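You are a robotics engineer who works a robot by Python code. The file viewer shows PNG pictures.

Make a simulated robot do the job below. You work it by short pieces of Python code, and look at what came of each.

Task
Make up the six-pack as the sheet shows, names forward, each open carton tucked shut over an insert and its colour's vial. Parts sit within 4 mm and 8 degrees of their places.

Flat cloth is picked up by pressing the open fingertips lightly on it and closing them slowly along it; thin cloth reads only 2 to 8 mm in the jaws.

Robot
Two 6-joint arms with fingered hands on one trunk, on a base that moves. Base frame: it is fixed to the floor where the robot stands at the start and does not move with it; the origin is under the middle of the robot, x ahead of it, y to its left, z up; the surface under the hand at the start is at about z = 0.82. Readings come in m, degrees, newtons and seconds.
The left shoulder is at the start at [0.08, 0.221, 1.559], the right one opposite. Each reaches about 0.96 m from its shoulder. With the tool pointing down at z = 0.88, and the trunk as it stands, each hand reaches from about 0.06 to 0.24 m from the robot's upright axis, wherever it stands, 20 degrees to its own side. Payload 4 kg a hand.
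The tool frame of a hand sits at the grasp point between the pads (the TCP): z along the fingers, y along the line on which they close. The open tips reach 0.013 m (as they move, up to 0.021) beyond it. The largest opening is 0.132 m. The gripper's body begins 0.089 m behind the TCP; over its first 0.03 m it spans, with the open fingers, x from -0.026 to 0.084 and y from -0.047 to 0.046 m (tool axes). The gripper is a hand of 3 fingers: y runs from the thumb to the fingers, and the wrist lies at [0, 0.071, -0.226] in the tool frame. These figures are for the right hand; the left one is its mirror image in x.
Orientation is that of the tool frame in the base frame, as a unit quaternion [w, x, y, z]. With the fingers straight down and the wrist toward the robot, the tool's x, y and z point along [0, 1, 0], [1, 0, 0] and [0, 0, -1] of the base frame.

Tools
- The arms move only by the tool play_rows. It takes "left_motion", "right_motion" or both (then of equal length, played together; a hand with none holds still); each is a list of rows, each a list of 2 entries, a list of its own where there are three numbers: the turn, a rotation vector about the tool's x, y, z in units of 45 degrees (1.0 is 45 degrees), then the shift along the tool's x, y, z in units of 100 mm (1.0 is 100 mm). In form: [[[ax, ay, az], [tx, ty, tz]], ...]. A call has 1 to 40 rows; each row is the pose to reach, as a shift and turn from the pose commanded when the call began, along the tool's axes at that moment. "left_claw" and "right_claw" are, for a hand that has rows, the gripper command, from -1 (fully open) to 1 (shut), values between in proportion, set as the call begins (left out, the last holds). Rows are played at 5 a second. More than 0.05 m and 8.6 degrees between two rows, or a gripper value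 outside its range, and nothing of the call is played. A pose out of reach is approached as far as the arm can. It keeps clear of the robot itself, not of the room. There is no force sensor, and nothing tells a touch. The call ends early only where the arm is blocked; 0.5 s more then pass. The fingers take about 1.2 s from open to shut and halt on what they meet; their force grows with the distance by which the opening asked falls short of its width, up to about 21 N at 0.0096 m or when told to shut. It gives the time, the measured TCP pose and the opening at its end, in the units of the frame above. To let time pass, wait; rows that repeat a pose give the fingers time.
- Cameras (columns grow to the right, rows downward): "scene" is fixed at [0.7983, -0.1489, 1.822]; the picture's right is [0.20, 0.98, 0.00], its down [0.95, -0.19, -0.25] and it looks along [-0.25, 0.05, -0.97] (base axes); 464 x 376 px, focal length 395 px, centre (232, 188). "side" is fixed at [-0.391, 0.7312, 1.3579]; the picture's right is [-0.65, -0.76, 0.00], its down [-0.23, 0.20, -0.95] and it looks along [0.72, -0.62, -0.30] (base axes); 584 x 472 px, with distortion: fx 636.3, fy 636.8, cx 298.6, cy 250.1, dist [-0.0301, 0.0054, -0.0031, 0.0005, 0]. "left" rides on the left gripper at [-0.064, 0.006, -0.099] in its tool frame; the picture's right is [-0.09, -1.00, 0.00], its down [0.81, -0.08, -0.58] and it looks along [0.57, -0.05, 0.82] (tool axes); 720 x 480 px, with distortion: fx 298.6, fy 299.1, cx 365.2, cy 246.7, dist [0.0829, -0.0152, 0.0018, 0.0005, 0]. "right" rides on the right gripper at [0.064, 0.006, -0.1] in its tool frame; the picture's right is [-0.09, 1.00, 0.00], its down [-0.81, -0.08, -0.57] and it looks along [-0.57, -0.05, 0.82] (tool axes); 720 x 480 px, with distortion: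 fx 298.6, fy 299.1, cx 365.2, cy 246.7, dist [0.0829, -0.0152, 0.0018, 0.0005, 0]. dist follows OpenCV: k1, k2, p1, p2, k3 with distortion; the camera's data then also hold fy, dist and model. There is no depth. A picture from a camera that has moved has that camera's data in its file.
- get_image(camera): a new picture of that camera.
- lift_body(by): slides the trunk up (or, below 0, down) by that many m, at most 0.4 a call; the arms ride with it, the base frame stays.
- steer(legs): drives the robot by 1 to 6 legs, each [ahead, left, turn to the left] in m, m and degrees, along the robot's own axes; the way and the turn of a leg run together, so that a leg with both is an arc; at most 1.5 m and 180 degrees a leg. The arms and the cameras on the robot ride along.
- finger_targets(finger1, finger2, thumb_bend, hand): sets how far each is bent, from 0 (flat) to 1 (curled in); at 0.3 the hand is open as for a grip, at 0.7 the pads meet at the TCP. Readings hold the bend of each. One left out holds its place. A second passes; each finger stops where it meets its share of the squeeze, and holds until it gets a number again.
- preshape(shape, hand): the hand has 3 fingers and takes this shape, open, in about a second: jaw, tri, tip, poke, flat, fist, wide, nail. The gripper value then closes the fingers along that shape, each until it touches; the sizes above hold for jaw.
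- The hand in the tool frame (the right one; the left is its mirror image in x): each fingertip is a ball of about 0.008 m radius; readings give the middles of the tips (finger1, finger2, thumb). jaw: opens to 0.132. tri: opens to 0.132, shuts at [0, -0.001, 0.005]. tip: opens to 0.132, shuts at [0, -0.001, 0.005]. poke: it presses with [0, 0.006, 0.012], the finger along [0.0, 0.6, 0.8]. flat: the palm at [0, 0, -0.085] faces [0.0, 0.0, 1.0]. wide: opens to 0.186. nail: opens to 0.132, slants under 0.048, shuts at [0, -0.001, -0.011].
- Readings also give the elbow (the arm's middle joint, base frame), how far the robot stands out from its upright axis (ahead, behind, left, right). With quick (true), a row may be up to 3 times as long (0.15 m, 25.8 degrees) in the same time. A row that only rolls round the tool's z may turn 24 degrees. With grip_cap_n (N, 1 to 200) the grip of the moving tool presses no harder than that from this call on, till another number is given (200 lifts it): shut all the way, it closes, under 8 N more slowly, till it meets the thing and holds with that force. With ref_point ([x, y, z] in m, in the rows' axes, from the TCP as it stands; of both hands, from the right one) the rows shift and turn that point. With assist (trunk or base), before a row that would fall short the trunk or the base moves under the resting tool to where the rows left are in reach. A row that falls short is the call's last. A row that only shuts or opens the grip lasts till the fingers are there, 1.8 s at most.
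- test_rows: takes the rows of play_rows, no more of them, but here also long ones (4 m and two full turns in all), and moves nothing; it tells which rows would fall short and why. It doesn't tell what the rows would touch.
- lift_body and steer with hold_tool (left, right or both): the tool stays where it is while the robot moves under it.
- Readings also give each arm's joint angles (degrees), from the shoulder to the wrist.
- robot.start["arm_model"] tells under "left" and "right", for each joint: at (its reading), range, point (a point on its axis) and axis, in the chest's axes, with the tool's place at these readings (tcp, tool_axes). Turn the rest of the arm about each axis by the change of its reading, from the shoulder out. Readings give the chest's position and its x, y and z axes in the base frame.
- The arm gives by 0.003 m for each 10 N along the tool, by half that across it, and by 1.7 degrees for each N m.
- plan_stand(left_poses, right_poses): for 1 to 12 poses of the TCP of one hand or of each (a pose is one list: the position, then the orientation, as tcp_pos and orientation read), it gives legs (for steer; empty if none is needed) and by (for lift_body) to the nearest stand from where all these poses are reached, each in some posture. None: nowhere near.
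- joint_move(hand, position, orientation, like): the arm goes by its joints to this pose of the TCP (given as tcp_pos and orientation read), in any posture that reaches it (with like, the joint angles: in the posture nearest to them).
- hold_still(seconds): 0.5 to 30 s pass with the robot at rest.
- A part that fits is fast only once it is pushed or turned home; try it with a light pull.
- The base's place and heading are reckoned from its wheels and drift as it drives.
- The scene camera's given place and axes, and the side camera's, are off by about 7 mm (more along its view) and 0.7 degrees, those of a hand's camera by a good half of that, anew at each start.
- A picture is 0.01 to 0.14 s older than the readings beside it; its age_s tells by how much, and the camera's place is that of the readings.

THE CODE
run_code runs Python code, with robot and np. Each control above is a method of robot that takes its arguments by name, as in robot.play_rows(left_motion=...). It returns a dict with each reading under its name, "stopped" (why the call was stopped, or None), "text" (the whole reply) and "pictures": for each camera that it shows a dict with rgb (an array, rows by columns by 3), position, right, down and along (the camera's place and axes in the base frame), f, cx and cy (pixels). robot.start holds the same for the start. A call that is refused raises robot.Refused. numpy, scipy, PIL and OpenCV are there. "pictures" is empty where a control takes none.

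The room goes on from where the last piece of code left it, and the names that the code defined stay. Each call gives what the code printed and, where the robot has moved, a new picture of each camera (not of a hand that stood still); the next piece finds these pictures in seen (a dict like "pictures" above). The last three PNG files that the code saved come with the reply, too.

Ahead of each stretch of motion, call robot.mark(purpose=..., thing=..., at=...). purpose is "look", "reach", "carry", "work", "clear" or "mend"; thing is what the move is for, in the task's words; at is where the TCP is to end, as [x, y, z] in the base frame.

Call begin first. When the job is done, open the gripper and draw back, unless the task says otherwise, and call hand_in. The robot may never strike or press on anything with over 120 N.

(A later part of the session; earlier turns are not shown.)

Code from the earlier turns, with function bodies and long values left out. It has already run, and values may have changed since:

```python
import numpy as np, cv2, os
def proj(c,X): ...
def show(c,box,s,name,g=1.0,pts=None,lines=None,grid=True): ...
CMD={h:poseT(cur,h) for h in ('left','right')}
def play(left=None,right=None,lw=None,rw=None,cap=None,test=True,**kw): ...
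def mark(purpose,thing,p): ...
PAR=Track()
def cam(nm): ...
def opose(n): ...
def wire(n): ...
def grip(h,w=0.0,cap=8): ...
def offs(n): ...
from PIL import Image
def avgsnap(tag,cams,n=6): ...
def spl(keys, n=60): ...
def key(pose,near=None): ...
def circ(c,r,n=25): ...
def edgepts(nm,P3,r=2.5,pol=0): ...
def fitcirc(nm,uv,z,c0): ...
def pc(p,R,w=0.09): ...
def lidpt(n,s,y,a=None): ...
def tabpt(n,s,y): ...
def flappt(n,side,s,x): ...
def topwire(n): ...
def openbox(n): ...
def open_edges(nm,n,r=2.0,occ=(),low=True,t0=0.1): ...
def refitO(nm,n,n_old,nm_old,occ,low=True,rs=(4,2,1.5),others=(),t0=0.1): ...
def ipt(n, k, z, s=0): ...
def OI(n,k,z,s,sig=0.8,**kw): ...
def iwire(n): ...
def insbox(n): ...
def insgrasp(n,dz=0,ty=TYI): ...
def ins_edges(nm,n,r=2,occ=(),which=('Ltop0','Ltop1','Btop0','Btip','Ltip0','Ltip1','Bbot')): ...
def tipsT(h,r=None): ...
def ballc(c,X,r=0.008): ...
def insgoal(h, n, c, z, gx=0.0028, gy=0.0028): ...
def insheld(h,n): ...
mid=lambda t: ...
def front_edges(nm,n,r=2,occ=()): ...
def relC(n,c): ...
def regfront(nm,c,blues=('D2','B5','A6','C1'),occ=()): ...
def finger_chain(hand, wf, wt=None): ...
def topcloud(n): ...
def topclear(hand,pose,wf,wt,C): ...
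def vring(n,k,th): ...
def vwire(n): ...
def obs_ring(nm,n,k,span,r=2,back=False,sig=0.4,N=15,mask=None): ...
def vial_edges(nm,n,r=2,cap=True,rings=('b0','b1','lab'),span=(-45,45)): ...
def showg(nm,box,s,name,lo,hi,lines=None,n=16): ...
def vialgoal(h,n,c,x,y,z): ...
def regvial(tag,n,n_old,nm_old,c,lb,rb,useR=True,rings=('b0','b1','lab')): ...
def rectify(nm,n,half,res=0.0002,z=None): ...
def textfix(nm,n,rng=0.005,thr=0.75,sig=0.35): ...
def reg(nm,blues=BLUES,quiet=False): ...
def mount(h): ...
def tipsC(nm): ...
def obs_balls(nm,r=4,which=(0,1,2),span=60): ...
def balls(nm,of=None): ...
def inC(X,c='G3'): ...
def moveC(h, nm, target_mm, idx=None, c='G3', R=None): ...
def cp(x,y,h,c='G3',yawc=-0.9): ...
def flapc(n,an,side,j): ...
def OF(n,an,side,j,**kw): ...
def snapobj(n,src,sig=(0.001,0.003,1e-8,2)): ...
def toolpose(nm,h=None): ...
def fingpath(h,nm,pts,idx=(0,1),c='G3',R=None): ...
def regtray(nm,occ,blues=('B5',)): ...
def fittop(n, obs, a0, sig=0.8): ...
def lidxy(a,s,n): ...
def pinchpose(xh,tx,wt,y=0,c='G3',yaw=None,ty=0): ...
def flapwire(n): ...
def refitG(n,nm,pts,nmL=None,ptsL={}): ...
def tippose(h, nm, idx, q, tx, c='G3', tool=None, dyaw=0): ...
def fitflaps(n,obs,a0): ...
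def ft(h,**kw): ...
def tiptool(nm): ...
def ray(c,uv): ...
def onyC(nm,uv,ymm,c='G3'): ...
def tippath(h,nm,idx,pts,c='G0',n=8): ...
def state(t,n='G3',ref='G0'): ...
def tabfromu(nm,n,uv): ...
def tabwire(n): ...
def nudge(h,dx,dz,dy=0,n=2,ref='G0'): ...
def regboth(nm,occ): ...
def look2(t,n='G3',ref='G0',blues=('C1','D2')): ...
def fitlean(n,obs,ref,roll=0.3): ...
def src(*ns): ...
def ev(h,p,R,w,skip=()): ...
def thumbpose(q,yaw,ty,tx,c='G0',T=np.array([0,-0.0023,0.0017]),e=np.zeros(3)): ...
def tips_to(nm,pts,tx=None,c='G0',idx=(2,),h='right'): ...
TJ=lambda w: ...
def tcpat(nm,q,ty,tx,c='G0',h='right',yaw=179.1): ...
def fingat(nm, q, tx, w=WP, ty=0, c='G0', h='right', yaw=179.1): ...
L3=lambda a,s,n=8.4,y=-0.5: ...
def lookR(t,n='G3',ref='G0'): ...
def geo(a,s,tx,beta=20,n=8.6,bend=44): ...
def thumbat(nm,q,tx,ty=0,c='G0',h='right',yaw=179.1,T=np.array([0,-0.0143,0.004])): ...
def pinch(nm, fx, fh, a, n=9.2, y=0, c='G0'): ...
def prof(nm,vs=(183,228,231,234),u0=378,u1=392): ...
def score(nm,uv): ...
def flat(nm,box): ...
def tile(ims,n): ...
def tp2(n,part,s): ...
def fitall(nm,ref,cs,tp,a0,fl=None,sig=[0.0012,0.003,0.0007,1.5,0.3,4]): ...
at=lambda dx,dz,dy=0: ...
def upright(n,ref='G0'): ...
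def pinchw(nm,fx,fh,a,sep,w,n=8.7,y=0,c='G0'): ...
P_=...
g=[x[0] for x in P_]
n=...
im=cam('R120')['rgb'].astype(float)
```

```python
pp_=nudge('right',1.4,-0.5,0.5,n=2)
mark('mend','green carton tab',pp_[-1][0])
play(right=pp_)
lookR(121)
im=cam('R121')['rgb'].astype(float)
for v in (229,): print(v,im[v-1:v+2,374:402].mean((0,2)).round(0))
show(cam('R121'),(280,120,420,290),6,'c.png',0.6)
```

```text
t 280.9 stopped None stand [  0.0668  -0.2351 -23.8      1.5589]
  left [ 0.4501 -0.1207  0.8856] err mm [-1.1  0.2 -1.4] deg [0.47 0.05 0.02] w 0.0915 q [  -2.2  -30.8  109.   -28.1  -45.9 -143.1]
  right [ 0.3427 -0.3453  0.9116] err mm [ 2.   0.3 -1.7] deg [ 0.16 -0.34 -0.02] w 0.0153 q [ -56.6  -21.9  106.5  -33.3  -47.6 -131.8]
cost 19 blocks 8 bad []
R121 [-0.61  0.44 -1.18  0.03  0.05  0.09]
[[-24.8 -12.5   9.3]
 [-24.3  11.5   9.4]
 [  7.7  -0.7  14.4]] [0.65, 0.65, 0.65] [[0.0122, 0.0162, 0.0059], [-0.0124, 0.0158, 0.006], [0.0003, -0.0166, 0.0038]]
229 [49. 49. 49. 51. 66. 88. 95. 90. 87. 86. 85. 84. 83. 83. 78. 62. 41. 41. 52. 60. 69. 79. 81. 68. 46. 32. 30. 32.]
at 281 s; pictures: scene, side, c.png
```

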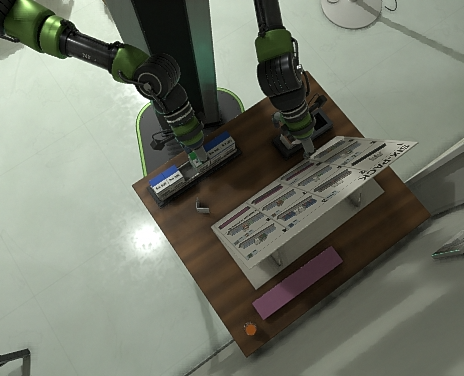

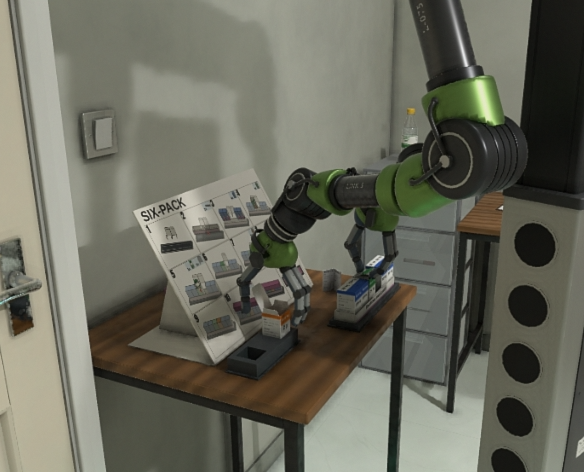

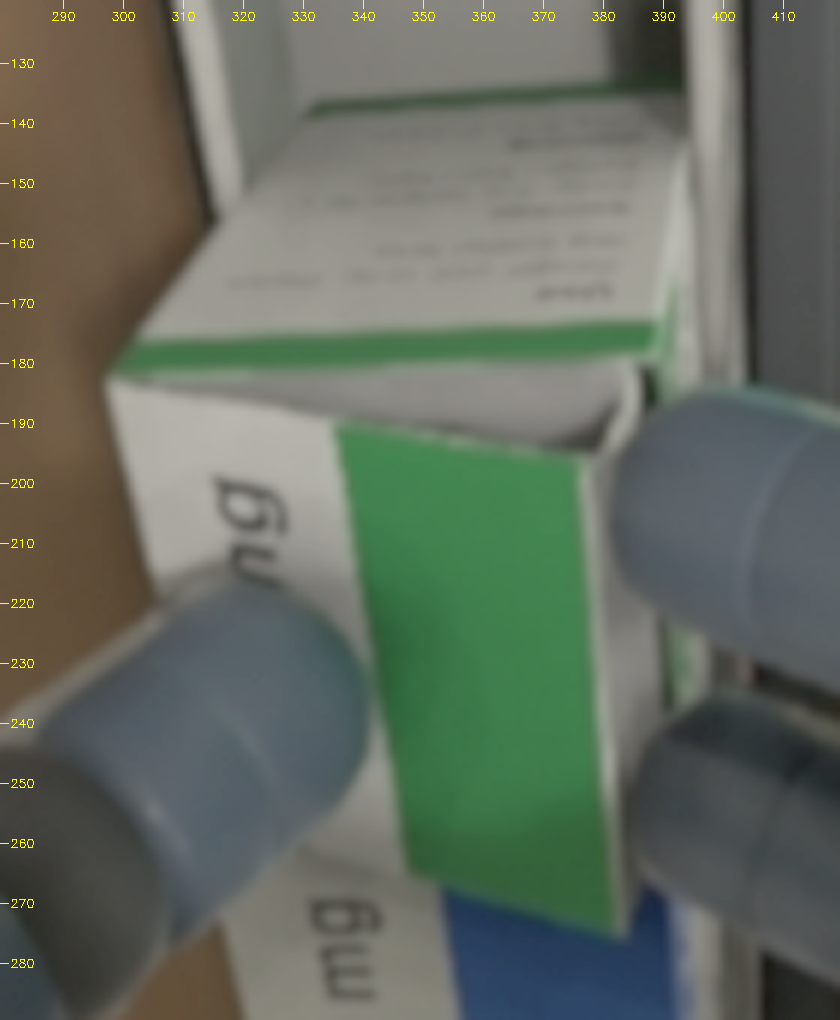

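```python
n=fitall('R121','G0',{(1,-1,1):(297,182),(-1,-1,1):(389,178.3),(1,-1,0):(330.5,136.7)},{('c',-1):(376.3,195.7),('c',1):(382,275.5)},[22,95])
for b in (85,90,95,100,105):
    PAR['a_'+n][1]=b;q=proj(cam('R121'),[tp2(n,'t',-1)*(1-t)+tp2(n,'t',1)*t for t in np.linspace(0,1,9)]);print(b,np.interp(229,q[:,1],q[:,0]).round(1),inC((tp2(n,'t',1)+tp2(n,'t',-1))/2,n))
PAR['a_'+n][1]=100
Image.fromarray(tile([show(cam('R120'),(360,170,410,285),9,None,0.6),show(cam('R121'),(365,170,415,285),9,None,0.6),show(cam('R121'),(365,170,415,285),9,None,0.6,lines=wire(n)+tabwire(n)+balls('R121'))],3)).save('a.png')
```

```text
cost 1 blocks 5 bad []
R121 angles [23.8 95.  30.  30. ] [ 0.8 30.  30.  30. ] lean -0.4 rim [-0.7  0.1 -0.3] tip [-19.   -0.    4.5] balls [[-24.0, -12.6, 9.9], [-23.5, 11.4, 9.8], [8.5, -0.7, 14.6]]
85 394.5 [-20.8   0.    5.3]
90 392.5 [-20.   -0.    4.9]
95 390.4 [-19.   -0.    4.5]
100 388.2 [-18.1   0.    4.2]
105 386.0 [-17.1   0.    4. ]
at 281 s; pictures: a.png
```

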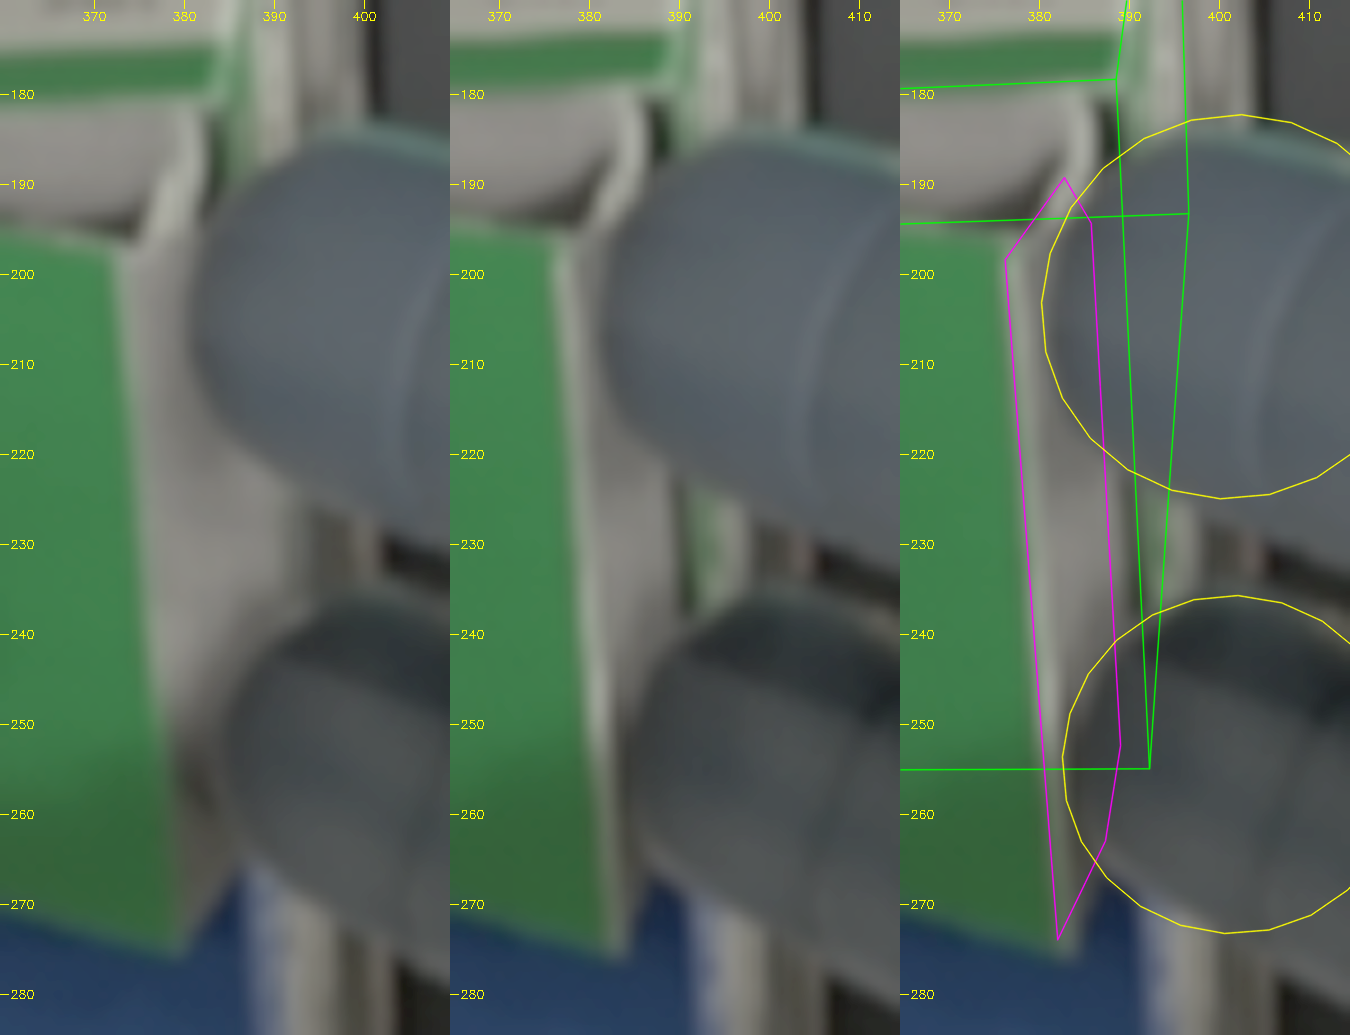

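```python
pp_=nudge('right',-2.6,0.4,0,n=2)
mark('mend','green carton tab',pp_[-1][0])
play(right=pp_)
lookR(122)
im=cam('R122')['rgb'].astype(float)
for v in (229,): print(v,im[v-1:v+2,370:398].mean((0,2)).round(0))
show(cam('R122'),(280,120,420,290),6,'c.png',0.6)
```

```text
t 281.6 stopped None stand [  0.0668  -0.2351 -23.8      1.5589]
  left [ 0.4501 -0.1207  0.8856] err mm [-1.1  0.2 -1.4] deg [0.47 0.05 0.02] w 0.0915 q [  -2.2  -30.8  109.   -28.1  -45.9 -143.1]
  right [ 0.3407 -0.3464  0.912 ] err mm [ 2.6 -0.8 -1.7] deg [ 0.14 -0.5  -0.18] w 0.0153 q [ -57.1  -22.3  106.7  -33.8  -47.7 -131.1]
cost 12 blocks 8 bad []
R122 [-0.38 -0.45  1.13 -0.02  0.01  0.11]
[[-28.3 -12.8   9.3]
 [-27.7  11.2   9.3]
 [  4.3  -1.   14.3]] [0.65, 0.65, 0.65] [[0.0122, 0.0162, 0.0059], [-0.0124, 0.0158, 0.006], [0.0003, -0.0166, 0.0038]]
229 [ 49.  52.  71.  95. 101.  93.  88.  88.  88.  87.  86.  82.  67.  54.  60.  61.  61.  62.  69.  81.  80.  71.  56.  38.  28.  28.  30.  41.]
at 282 s; pictures: scene, right, side, c.png
```

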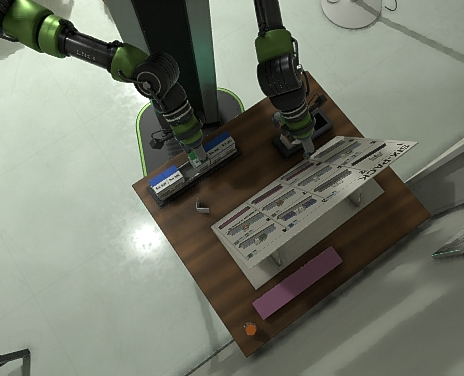

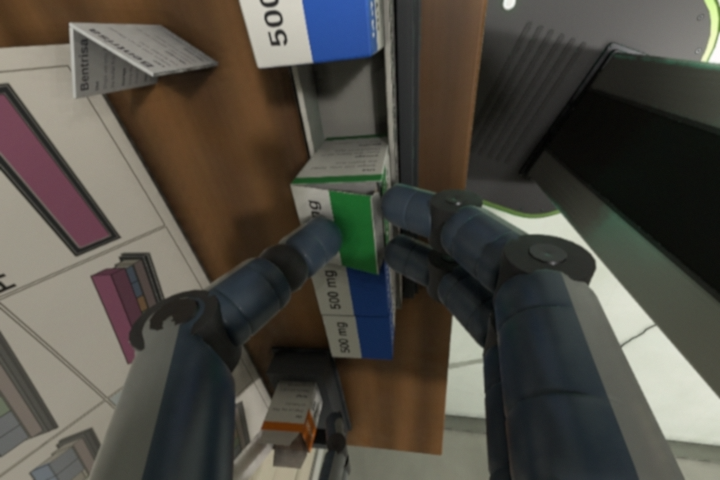

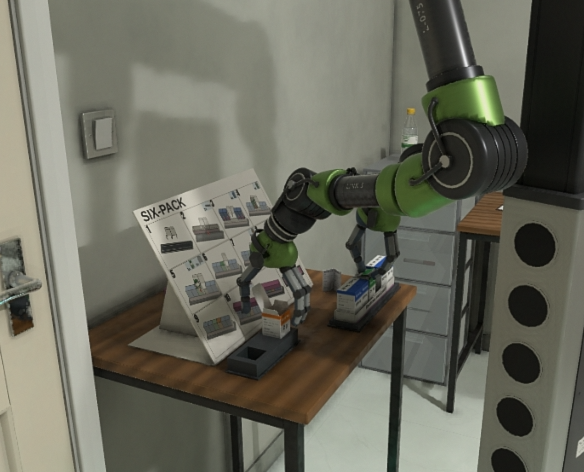

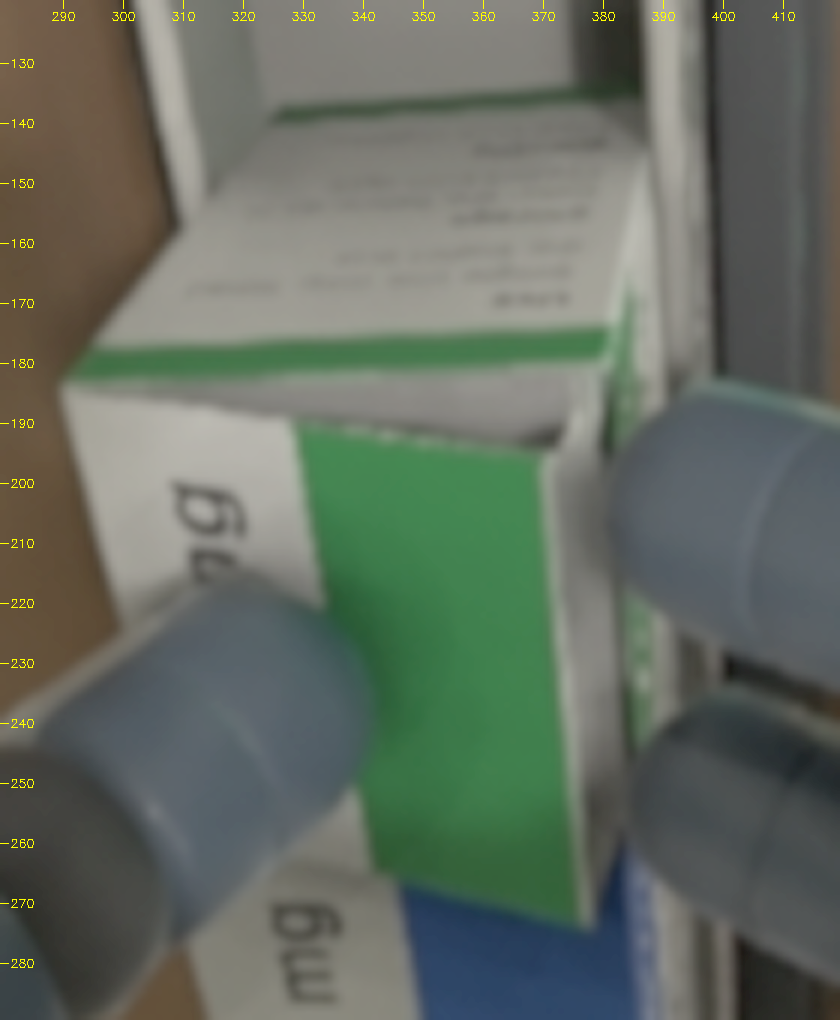

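```python
pp_=nudge('right',-0.8,-2.6,0,n=3)
mark('mend','green carton lid',pp_[-1][0])
play(right=pp_)
lookR(123)
show(cam('R123'),(270,120,410,290),6,'c.png',0.6)
```

```text
t 282.4 stopped None stand [  0.0668  -0.2351 -23.8      1.5589]
  left [ 0.4501 -0.1207  0.8856] err mm [-1.1  0.2 -1.4] deg [0.47 0.05 0.02] w 0.0915 q [  -2.2  -30.8  109.   -28.1  -45.9 -143.1]
  right [ 0.3386 -0.3478  0.9106] err mm [ 1.4 -2.2 -0.5] deg [ 0.16 -0.34 -0.02] w 0.0153 q [ -57.3  -22.4  106.6  -34.   -47.6 -130.7]
cost 14 blocks 8 bad []
R123 [-0.8   0.78 -0.65  0.03  0.04  0.12]
[[-29.9 -12.9   7.6]
 [-29.3  11.1   7.6]
 [  2.6  -1.1  12.7]] [0.65, 0.65, 0.65] [[0.0122, 0.0162, 0.0059], [-0.0124, 0.0158, 0.006], [0.0003, -0.0166, 0.0038]]
at 282 s; pictures: scene, side, c.png
```

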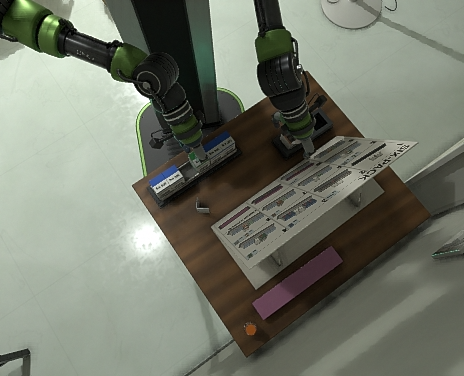

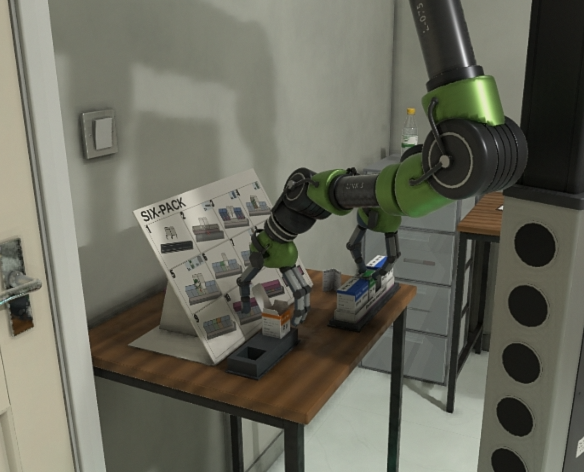

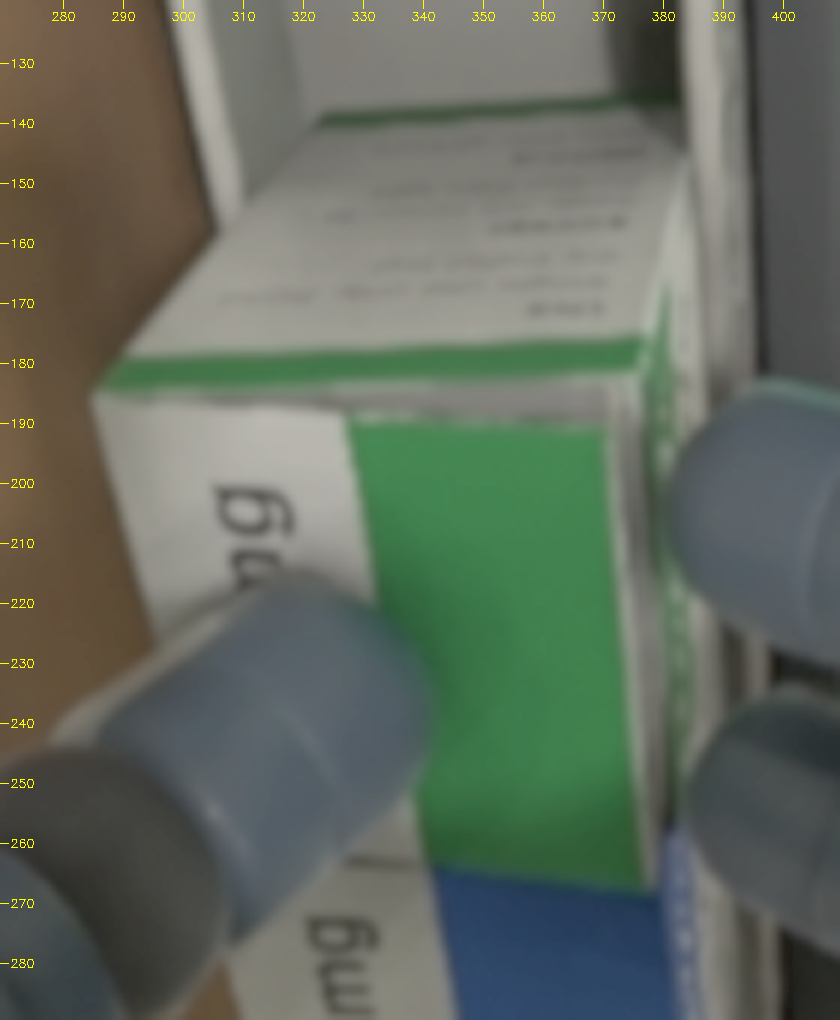

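```python
n=fitall('R123','G0',{(1,-1,1):(284.3,185),(-1,-1,1):(377,181.3),(1,-1,0):(322,138.3)},{('c',-1):(370.3,191.3),('c',1):(376.7,269)},[13,98])
p,Rc=opose('G0');b=CMD['right'];at=lambda dx,dz,dy=0:(b[0]+Rc@np.array([dx,dy,dz])/1000,b[1])
pp_=[at(-1.5,-0.8),at(-3,-1.8),at(-4,-3.2),at(-4.2,-4.8),at(-4.2,-6.3)]
mark('work','green carton lid',pp_[-1][0])
play(right=pp_,cap=20)
lookR(124)
pp_=[at(-4.2,-3.5),at(-4.2,-1),at(-4.2,1.2)]
mark('clear','green carton lid',pp_[-1][0])
play(right=pp_)
lookR(125)
Image.fromarray(tile([show(cam(n),(260,120,400,290),6,None,0.6) for n in ('R124','R125')],2)).save('c.png')
```

```text
cost 2 blocks 5 bad []
R123 angles [13.3 98.  30.  30. ] [ 0.9 30.  30.  30. ] lean -0.5 rim [-1.  -0.  -0.1] tip [-18.6  -0.   -2.6] balls [[-28.8, -12.9, 8.0], [-28.4, 11.1, 8.0], [3.7, -1.0, 12.8]]
t 283.8 stopped None stand [  0.0668  -0.2351 -23.8      1.5599]
  left [ 0.45   -0.1203  0.8848] err mm [-1.2  0.6 -2.2] deg [0.47 0.05 0.02] w 0.0915 q [  -2.2  -30.8  108.9  -28.1  -45.8 -143.1]
  right [ 0.3364 -0.3451  0.9065] err mm [3.4 0.4 1.7] deg [ 0.2  -0.6  -0.18] w 0.016 q [ -57.8  -22.6  106.   -34.9  -47.1 -129.4]
cost 25 blocks 8 bad []
R124 [ 0.35  0.64 -0.6   0.02  0.01  0.16]
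[[-32.  -12.    4.4]
 [-31.5  12.    4.3]
 [  0.1  -0.2   9.5]] [0.65, 0.65, 0.65] [[0.0122, 0.0162, 0.0059], [-0.0124, 0.0158, 0.006], [-0.0002, -0.0162, 0.0039]]
t 285.0 stopped None stand [  0.0668  -0.2351 -23.8      1.5599]
  left [ 0.4504 -0.1205  0.885 ] err mm [-0.8  0.4 -2. ] deg [0.47 0.05 0.02] w 0.0915 q [  -2.2  -30.8  109.   -28.1  -45.9 -143.1]
  right [ 0.3347 -0.3475  0.9106] err mm [ 1.7 -2.  -1.7] deg [ 0.08  0.02 -0.12] w 0.0151 q [ -57.7  -22.9  107.   -34.   -48.  -130.4]
cost 20 blocks 7 bad []
R125 [-0.77  0.47  0.18  0.02  0.02  0.11]
[[-34.3 -13.    7.6]
 [-33.7  11.    7.6]
 [ -1.   -1.2  12.7]] [0.65, 0.65, 0.65] [[0.0122, 0.0162, 0.0059], [-0.0124, 0.0158, 0.006], [-0.0002, -0.0174, 0.0042]]
at 285 s; pictures: scene, right, side, c.png
```

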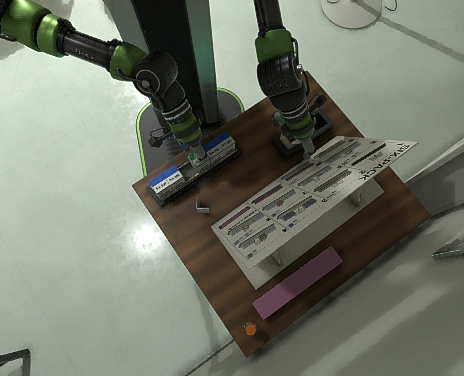

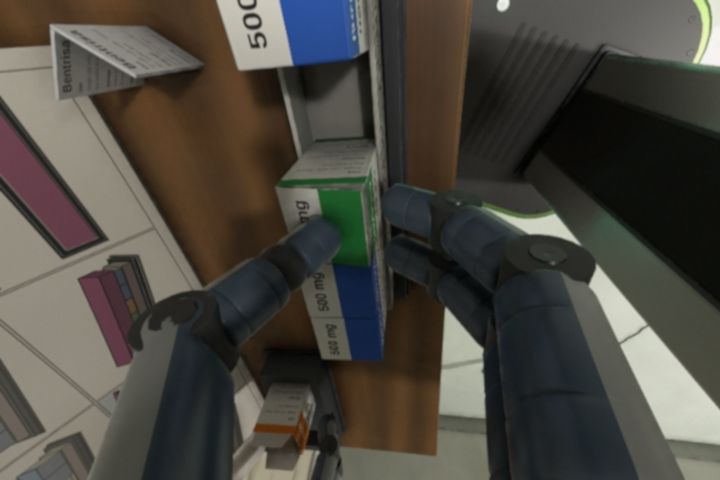

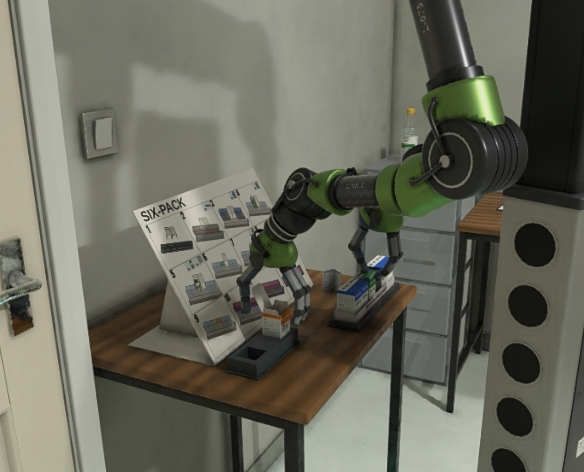

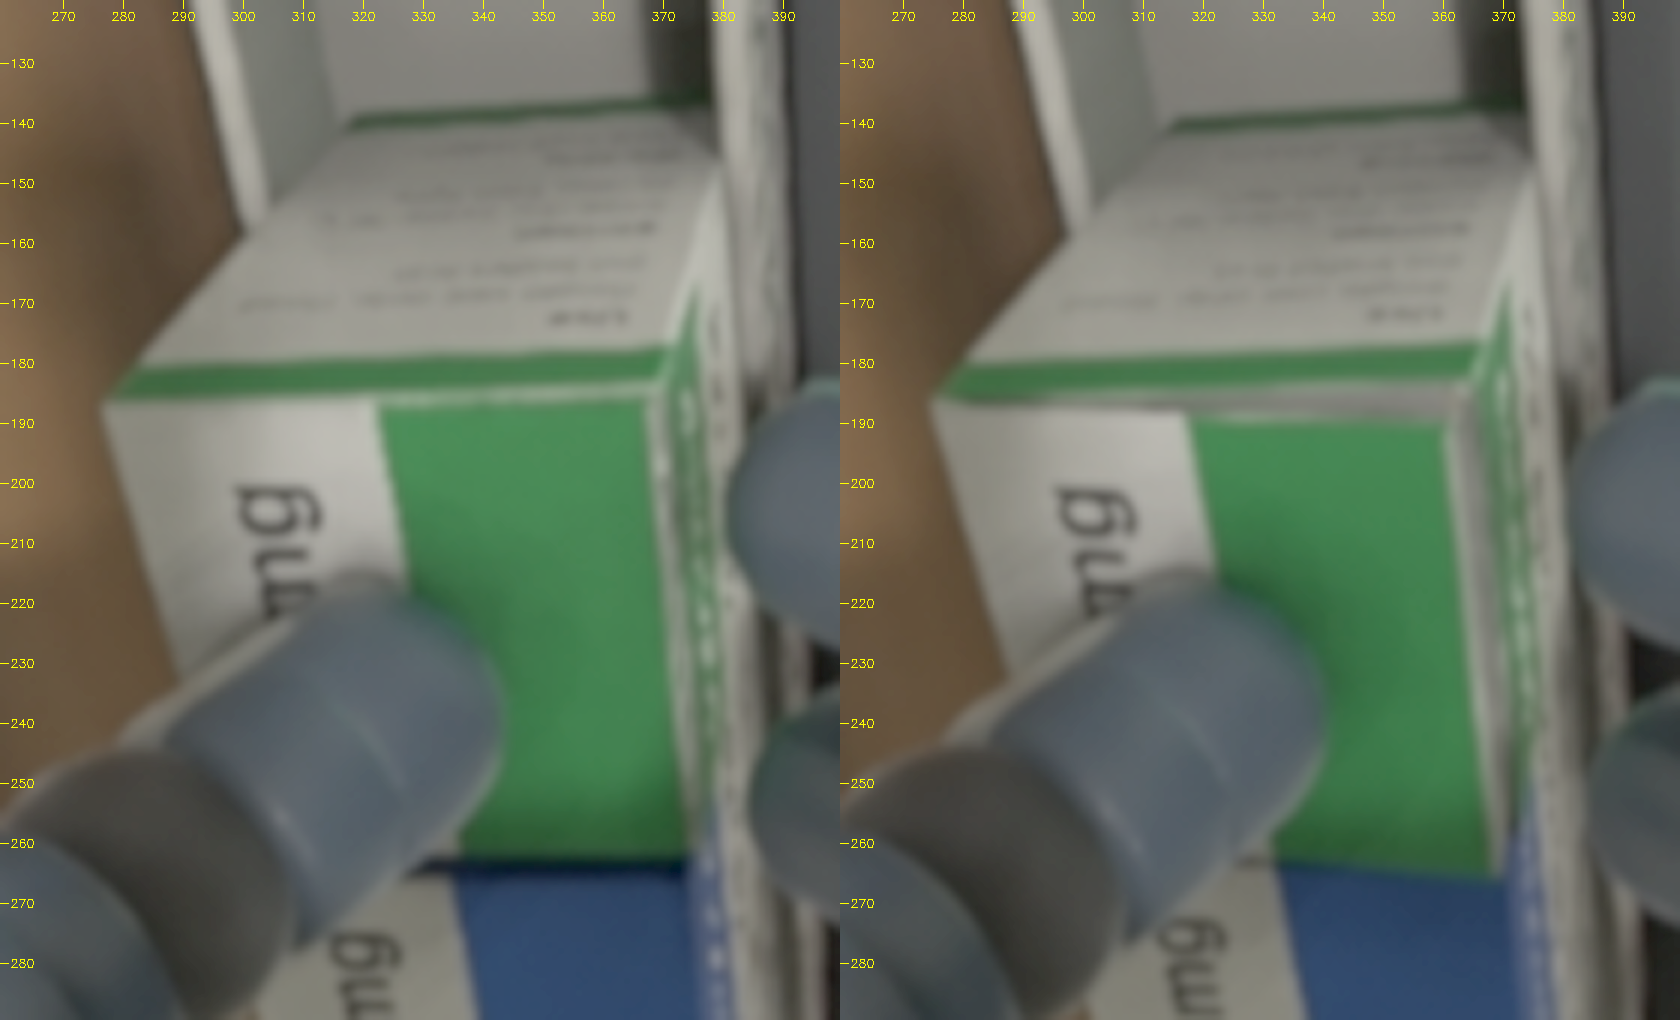

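```python
upright('fR123');print((offs('G0')*1000).round(1),inC(tipsC('R125'),'G0'))
pts=[((-33,11),10),((-30,14.5),14),((-25,15.5),15),((-19,15.7),14),((-13,16),13),((-7.5,16.3),11.5),((-3,16.5),10)]
for q,tx in pts:
    th=np.array(q)+33*np.array([np.cos(np.radians(tx+2.1)),np.sin(np.radians(tx+2.1))]);v=np.array([18.95-th[0],th[1]]);D=np.hypot(*v)
    a=min(47,np.degrees(np.arctan2(v[1],v[0])-np.arcsin(8.5/D)));cr=lidxy(a,37.5,0);d=np.radians(a-98);tip=cr+11.3*np.array([-np.cos(d),np.sin(d)])
    print(q,th.round(1),'lid',round(a,1),'tip',tip.round(1),'dist',np.linalg.norm(tip-q).round(1))
```

```text
[ 0.2 18.4  3. ] [[-33.9 -13.1   7.6]
 [-33.4  10.9   7.6]
 [ -0.6  -1.3  12.7]]
(-33, 11) [-0.7 17.9] lid 23.7 tip [-18.4   4.2] dist 16.1
(-30, 14.5) [ 1.7 23.7] lid 37.0 tip [-16.5  12.7] dist 13.6
(-25, 15.5) [ 6.5 25.2] lid 46.2 tip [-14.   18.2] dist 11.3
(-19, 15.7) [12.7 24.9] lid 47 tip [-13.7  18.6] dist 6.0
(-13, 16) [18.9 24.6] lid 47 tip [-13.7  18.6] dist 2.7
(-7.5, 16.3) [24.6 24.1] lid 47 tip [-13.7  18.6] dist 6.7
(-3, 16.5) [29.3 23.4] lid 47 tip [-13.7  18.6] dist 10.9
at 285 s; pictures: none, as the robot has not moved
```

```python
pts=[((-33,10.5),11),((-30.5,13),16),((-26,13.7),17),((-21,14),16),((-16.5,15.2),14),((-12,16.4),12.5),((-7.5,16.9),11),((-3.3,16.9),10)]
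g=[fingat('R125',(q[0],0,q[1]),tx,w=0.016) for q,tx in pts]
mark('mend','green carton tab',g[-1][0])
play(right=g,cap=3)
grip('right',0.005,3)
lookR(126)
show(cam('R126'),(280,110,500,320),4.5,'c.png',0.6,lines=wire('G0')[1:2])
```

```text
t 287.1 stopped None stand [  0.0668  -0.2351 -23.8      1.5599]
  left [ 0.4509 -0.1212  0.8856] err mm [-0.3 -0.2 -1.4] deg [0.47 0.05 0.02] w 0.0915 q [  -2.2  -30.8  109.   -28.1  -45.9 -143.1]
  right [ 0.3644 -0.3457  0.9214] err mm [ 1.4 -0.9 -1.1] deg [ 0.02 -0.03  0.1 ] w 0.0159 q [ -55.4  -20.6  106.4  -34.5  -46.  -132.5]
t 287.7 stopped None stand [  0.0668  -0.2351 -23.8      1.5599]
  left [ 0.4507 -0.1212  0.8856] err mm [-0.5 -0.3 -1.4] deg [0.47 0.05 0.02] w 0.0915 q [  -2.2  -30.8  109.   -28.1  -45.9 -143.1]
  right [ 0.3643 -0.3456  0.9216] err mm [ 1.4 -0.8 -0.9] deg [ 0.02 -0.03  0.1 ] w 0.0064 q [ -55.4  -20.6  106.4  -34.5  -46.1 -132.5]
cost 11 blocks 6 bad []
R126 [-1.12  0.32 -0.32  0.08  0.03  0.09]
[[  3.9 -11.4  19.1]
 [  2.3  12.6  18.8]
 [ 24.3   0.5  23.7]] [0.69, 0.69, 0.68] [[0.012, 0.0092, 0.0041], [-0.0117, 0.0109, 0.0046], [0.0004, -0.0117, 0.0039]]
at 288 s; pictures: scene, right, side, c.png
```

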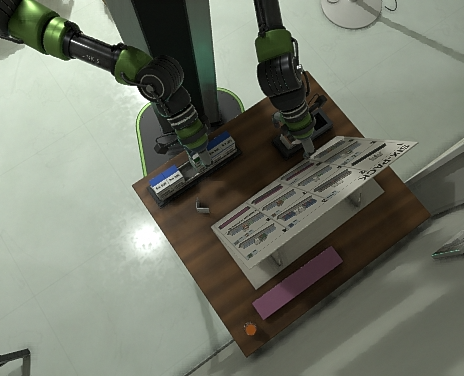

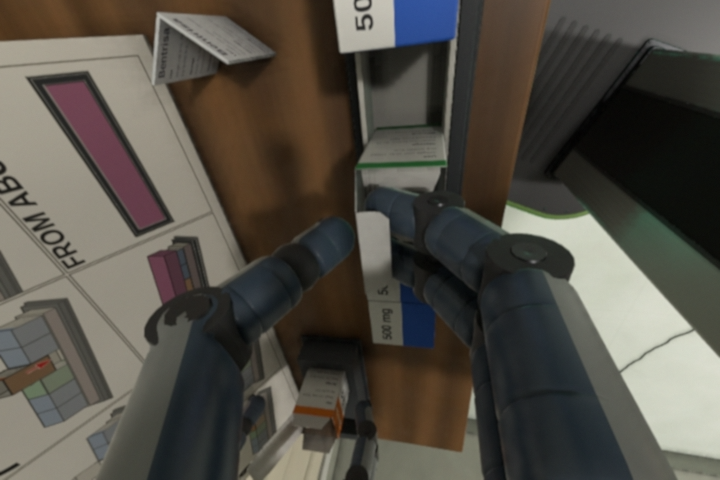

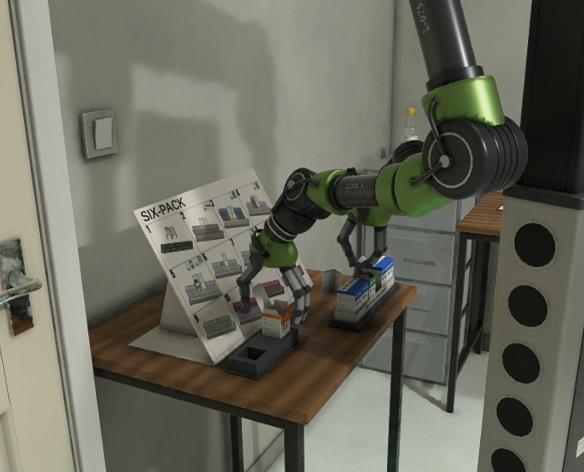

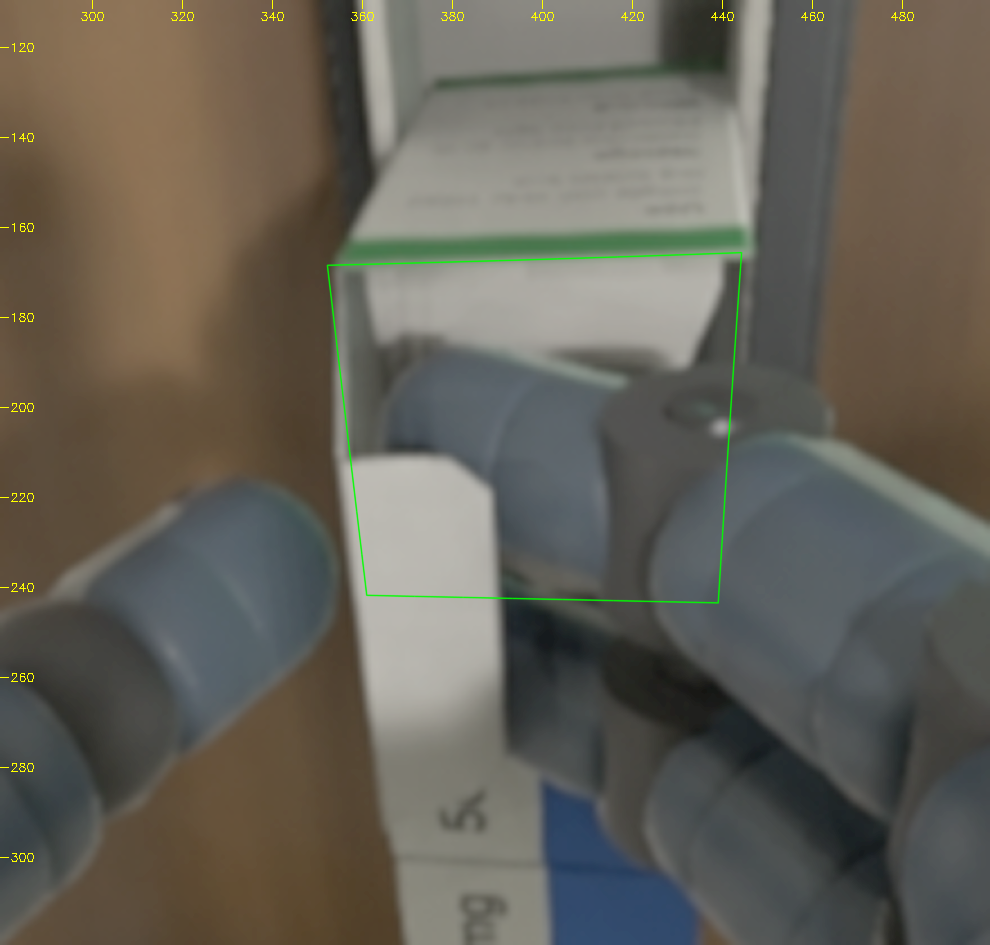

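```python
print(inC(tipsC('R126'),'G0').mean(0))
pp_=nudge('right',-3.0,7.4,-0.3,n=3)
mark('mend','green carton tab',pp_[-1][0])
play(right=pp_)
lookR(127)
pts=[((-3.5,21),10),((-6.5,15.5),11),((-10.5,11.8),12),((-13.5,10.3),12),((-17,10.2),13),((-22,10.0),19),((-28,9.8),22),((-32.5,8),21.5),((-33.5,5),20)]
g=[fingat('R127',(q[0],-0.8,q[1]),tx,w=0.016) for q,tx in pts]
for q,tx in pts[-3:]:
    th=np.array(q)+33*np.array([np.cos(np.radians(tx+2.1)),np.sin(np.radians(tx+2.1))]);v=np.array([18.95-th[0],th[1]]);D=np.hypot(*v)
    print(q,th.round(1),'lid',round(np.degrees(np.arctan2(v[1],v[0])-np.arcsin(8.5/D)),1))
mark('mend','green carton lid',g[-1][0])
play(right=g,rw=0.016,cap=8)
lookR(128)
Image.fromarray(tile([show(cam('R127'),(335,120,455,305),5,None,0.6),show(cam('R128'),(280,115,420,300),5,None,0.6)],2)).save('a.png')
```

```text
[10.1667  0.5667 20.5333]
t 288.6 stopped None stand [  0.0668  -0.2351 -23.8      1.5599]
  left [ 0.4507 -0.1213  0.8856] err mm [-0.5 -0.4 -1.4] deg [0.47 0.05 0.02] w 0.0915 q [  -2.2  -30.8  109.   -28.1  -45.9 -143.1]
  right [ 0.361  -0.3464  0.9285] err mm [ 1.1 -1.3 -1.4] deg [ 0.02 -0.03  0.1 ] w 0.0061 q [ -55.8  -21.2  107.9  -34.3  -47.  -132.8]
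cost 8 blocks 6 bad []
R127 [-0.58 -1.31  0.05 -0.    0.    0.08]
[[  0.5 -12.1  25.7]
 [ -1.1  11.9  25.4]
 [ 20.9  -0.2  30.3]] [0.69, 0.69, 0.68] [[0.012, 0.0092, 0.0041], [-0.0117, 0.0109, 0.0046], [0.0004, -0.0117, 0.0039]]
(-28, 9.8) [ 2.1 23.3] lid 36.9
(-32.5, 8) [-2.3 21.2] lid 28.5
(-33.5, 5) [-2.9 17.4] lid 20.8
t 290.9 stopped None stand [  0.0668  -0.2351 -23.8      1.5599]
  left [ 0.4506 -0.1213  0.8856] err mm [-0.6 -0.3 -1.4] deg [0.47 0.05 0.02] w 0.0915 q [  -2.2  -30.8  109.   -28.1  -45.9 -143.1]
  right [ 0.3337 -0.3459  0.9108] err mm [ 2.7 -0.6 -2.1] deg [-0.09 -0.09 -0.07] w 0.0168 q [ -66.1  -27.2  105.1  -59.   -43.5 -104.8]
cost 28 blocks 6 bad []
R128 [-0.18  0.25  0.12  0.03 -0.02  0.09]
[[-33.  -13.    5.4]
 [-33.1  11.    5.2]
 [ -1.7  -1.1  17.7]] [0.65, 0.65, 0.65] [[0.0123, 0.016, 0.0054], [-0.0128, 0.0163, 0.0045], [0.0002, -0.0176, 0.0044]]
at 291 s; pictures: scene, right, side, a.png
```

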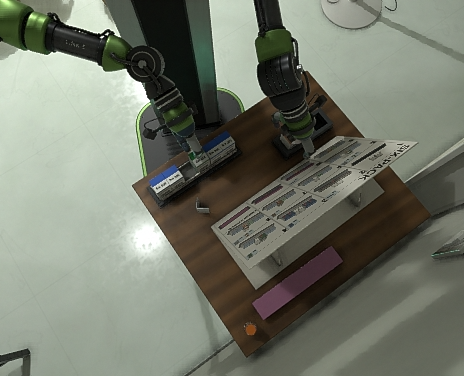

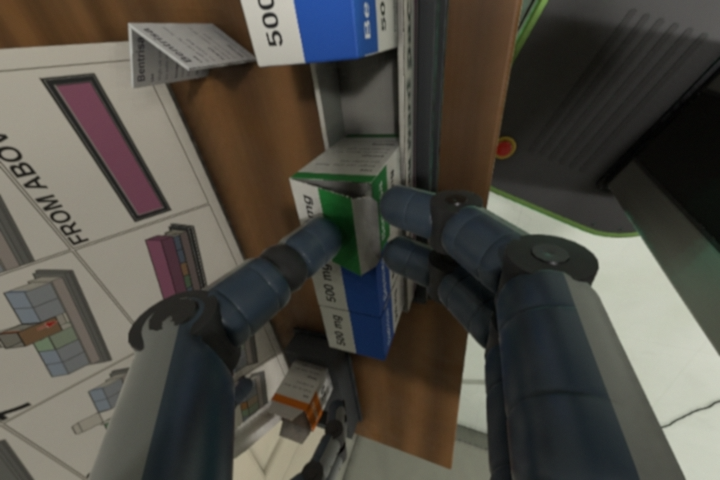

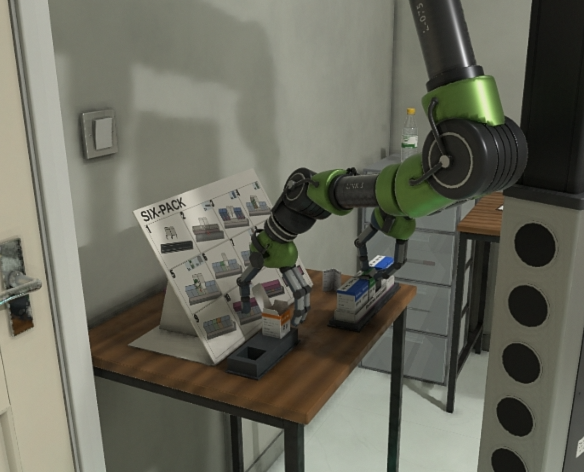

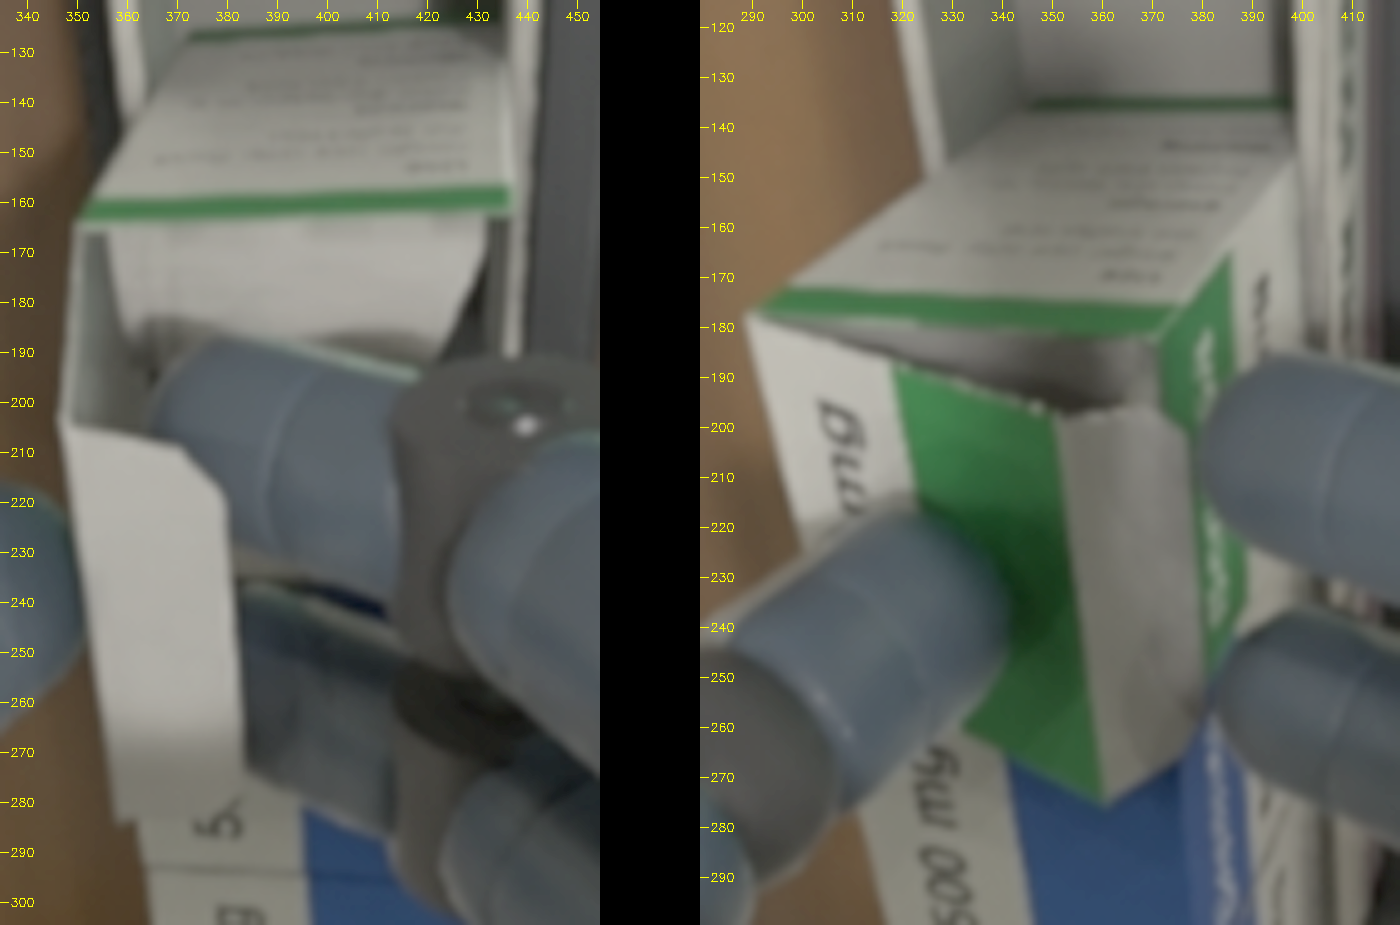

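```python
n=fitall('R128','G0',{(1,-1,1):(288,177.3),(-1,-1,1):(372,182),(1,-1,0):(345,134)},{('c',-1):(350.5,198.3),('c',1):(360.3,276),('k',-1):(369,195.3),('t',-1):(377.3,200.5),('t',1):(381,257)},[22,75])
upright(n);print((offs('G0')*1000).round(1),inC(tipsC('R128'),'G0'))
P_=[pinchw('R128',fx,fh,a,33.3,0.0168,y=0) for fx,fh,a in ((-31,4.6,22),(-28.8,4,21.7),(-27,3.6,21.3),(-25.7,3.5,21))];print([x[1:] for x in P_])
g=[x[0] for x in P_]
mark('mend','green carton tab',g[-1][0])
play(right=g)
lookR(129)
show(cam('R129'),(285,120,425,295),5.5,'c.png',0.6)
```

```text
cost 3 blocks 8 bad []
R128 angles [23.  74.8 30.  30. ] [ 0.6  2.1 30.  30. ] lean -1.2 rim [-0.7  0.1  0.2] tip [-22.6   0.    5.8] balls [[-32.1, -13.2, 5.9], [-32.3, 10.8, 5.7], [-0.6, -1.2, 17.6]]
[ 0.9 18.5  3. ] [[-33.7 -13.1   5.4]
 [-33.8  10.9   5.2]
 [ -2.3  -1.2  17.7]]
[(24.1, np.float64(20.0)), (21.4, np.float64(19.1)), (19.2, np.float64(18.1)), (17.5, np.float64(17.0))]
t 292.1 stopped None stand [  0.0668  -0.2351 -23.8      1.5599]
  left [ 0.4506 -0.1213  0.8856] err mm [-0.6 -0.3 -1.4] deg [0.47 0.05 0.02] w 0.0915 q [  -2.2  -30.8  109.   -28.1  -45.8 -143.1]
  right [ 0.3415 -0.3447  0.9099] err mm [ 1.8 -0.4 -0.7] deg [ 0.15 -0.14  0.12] w 0.0169 q [ -62.8  -25.3  104.9  -52.1  -42.7 -112.4]
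cost 28 blocks 8 bad []
R129 [-1.08  1.4  -0.83  0.07  0.04  0.15]
[[-25.4 -11.1   4.5]
 [-25.6  12.9   4.3]
 [  6.5   0.8  15.2]] [0.65, 0.65, 0.65] [[0.0123, 0.016, 0.0054], [-0.0128, 0.0163, 0.0045], [0.0002, -0.0176, 0.0044]]
at 292 s; pictures: scene, right, side, c.png
```

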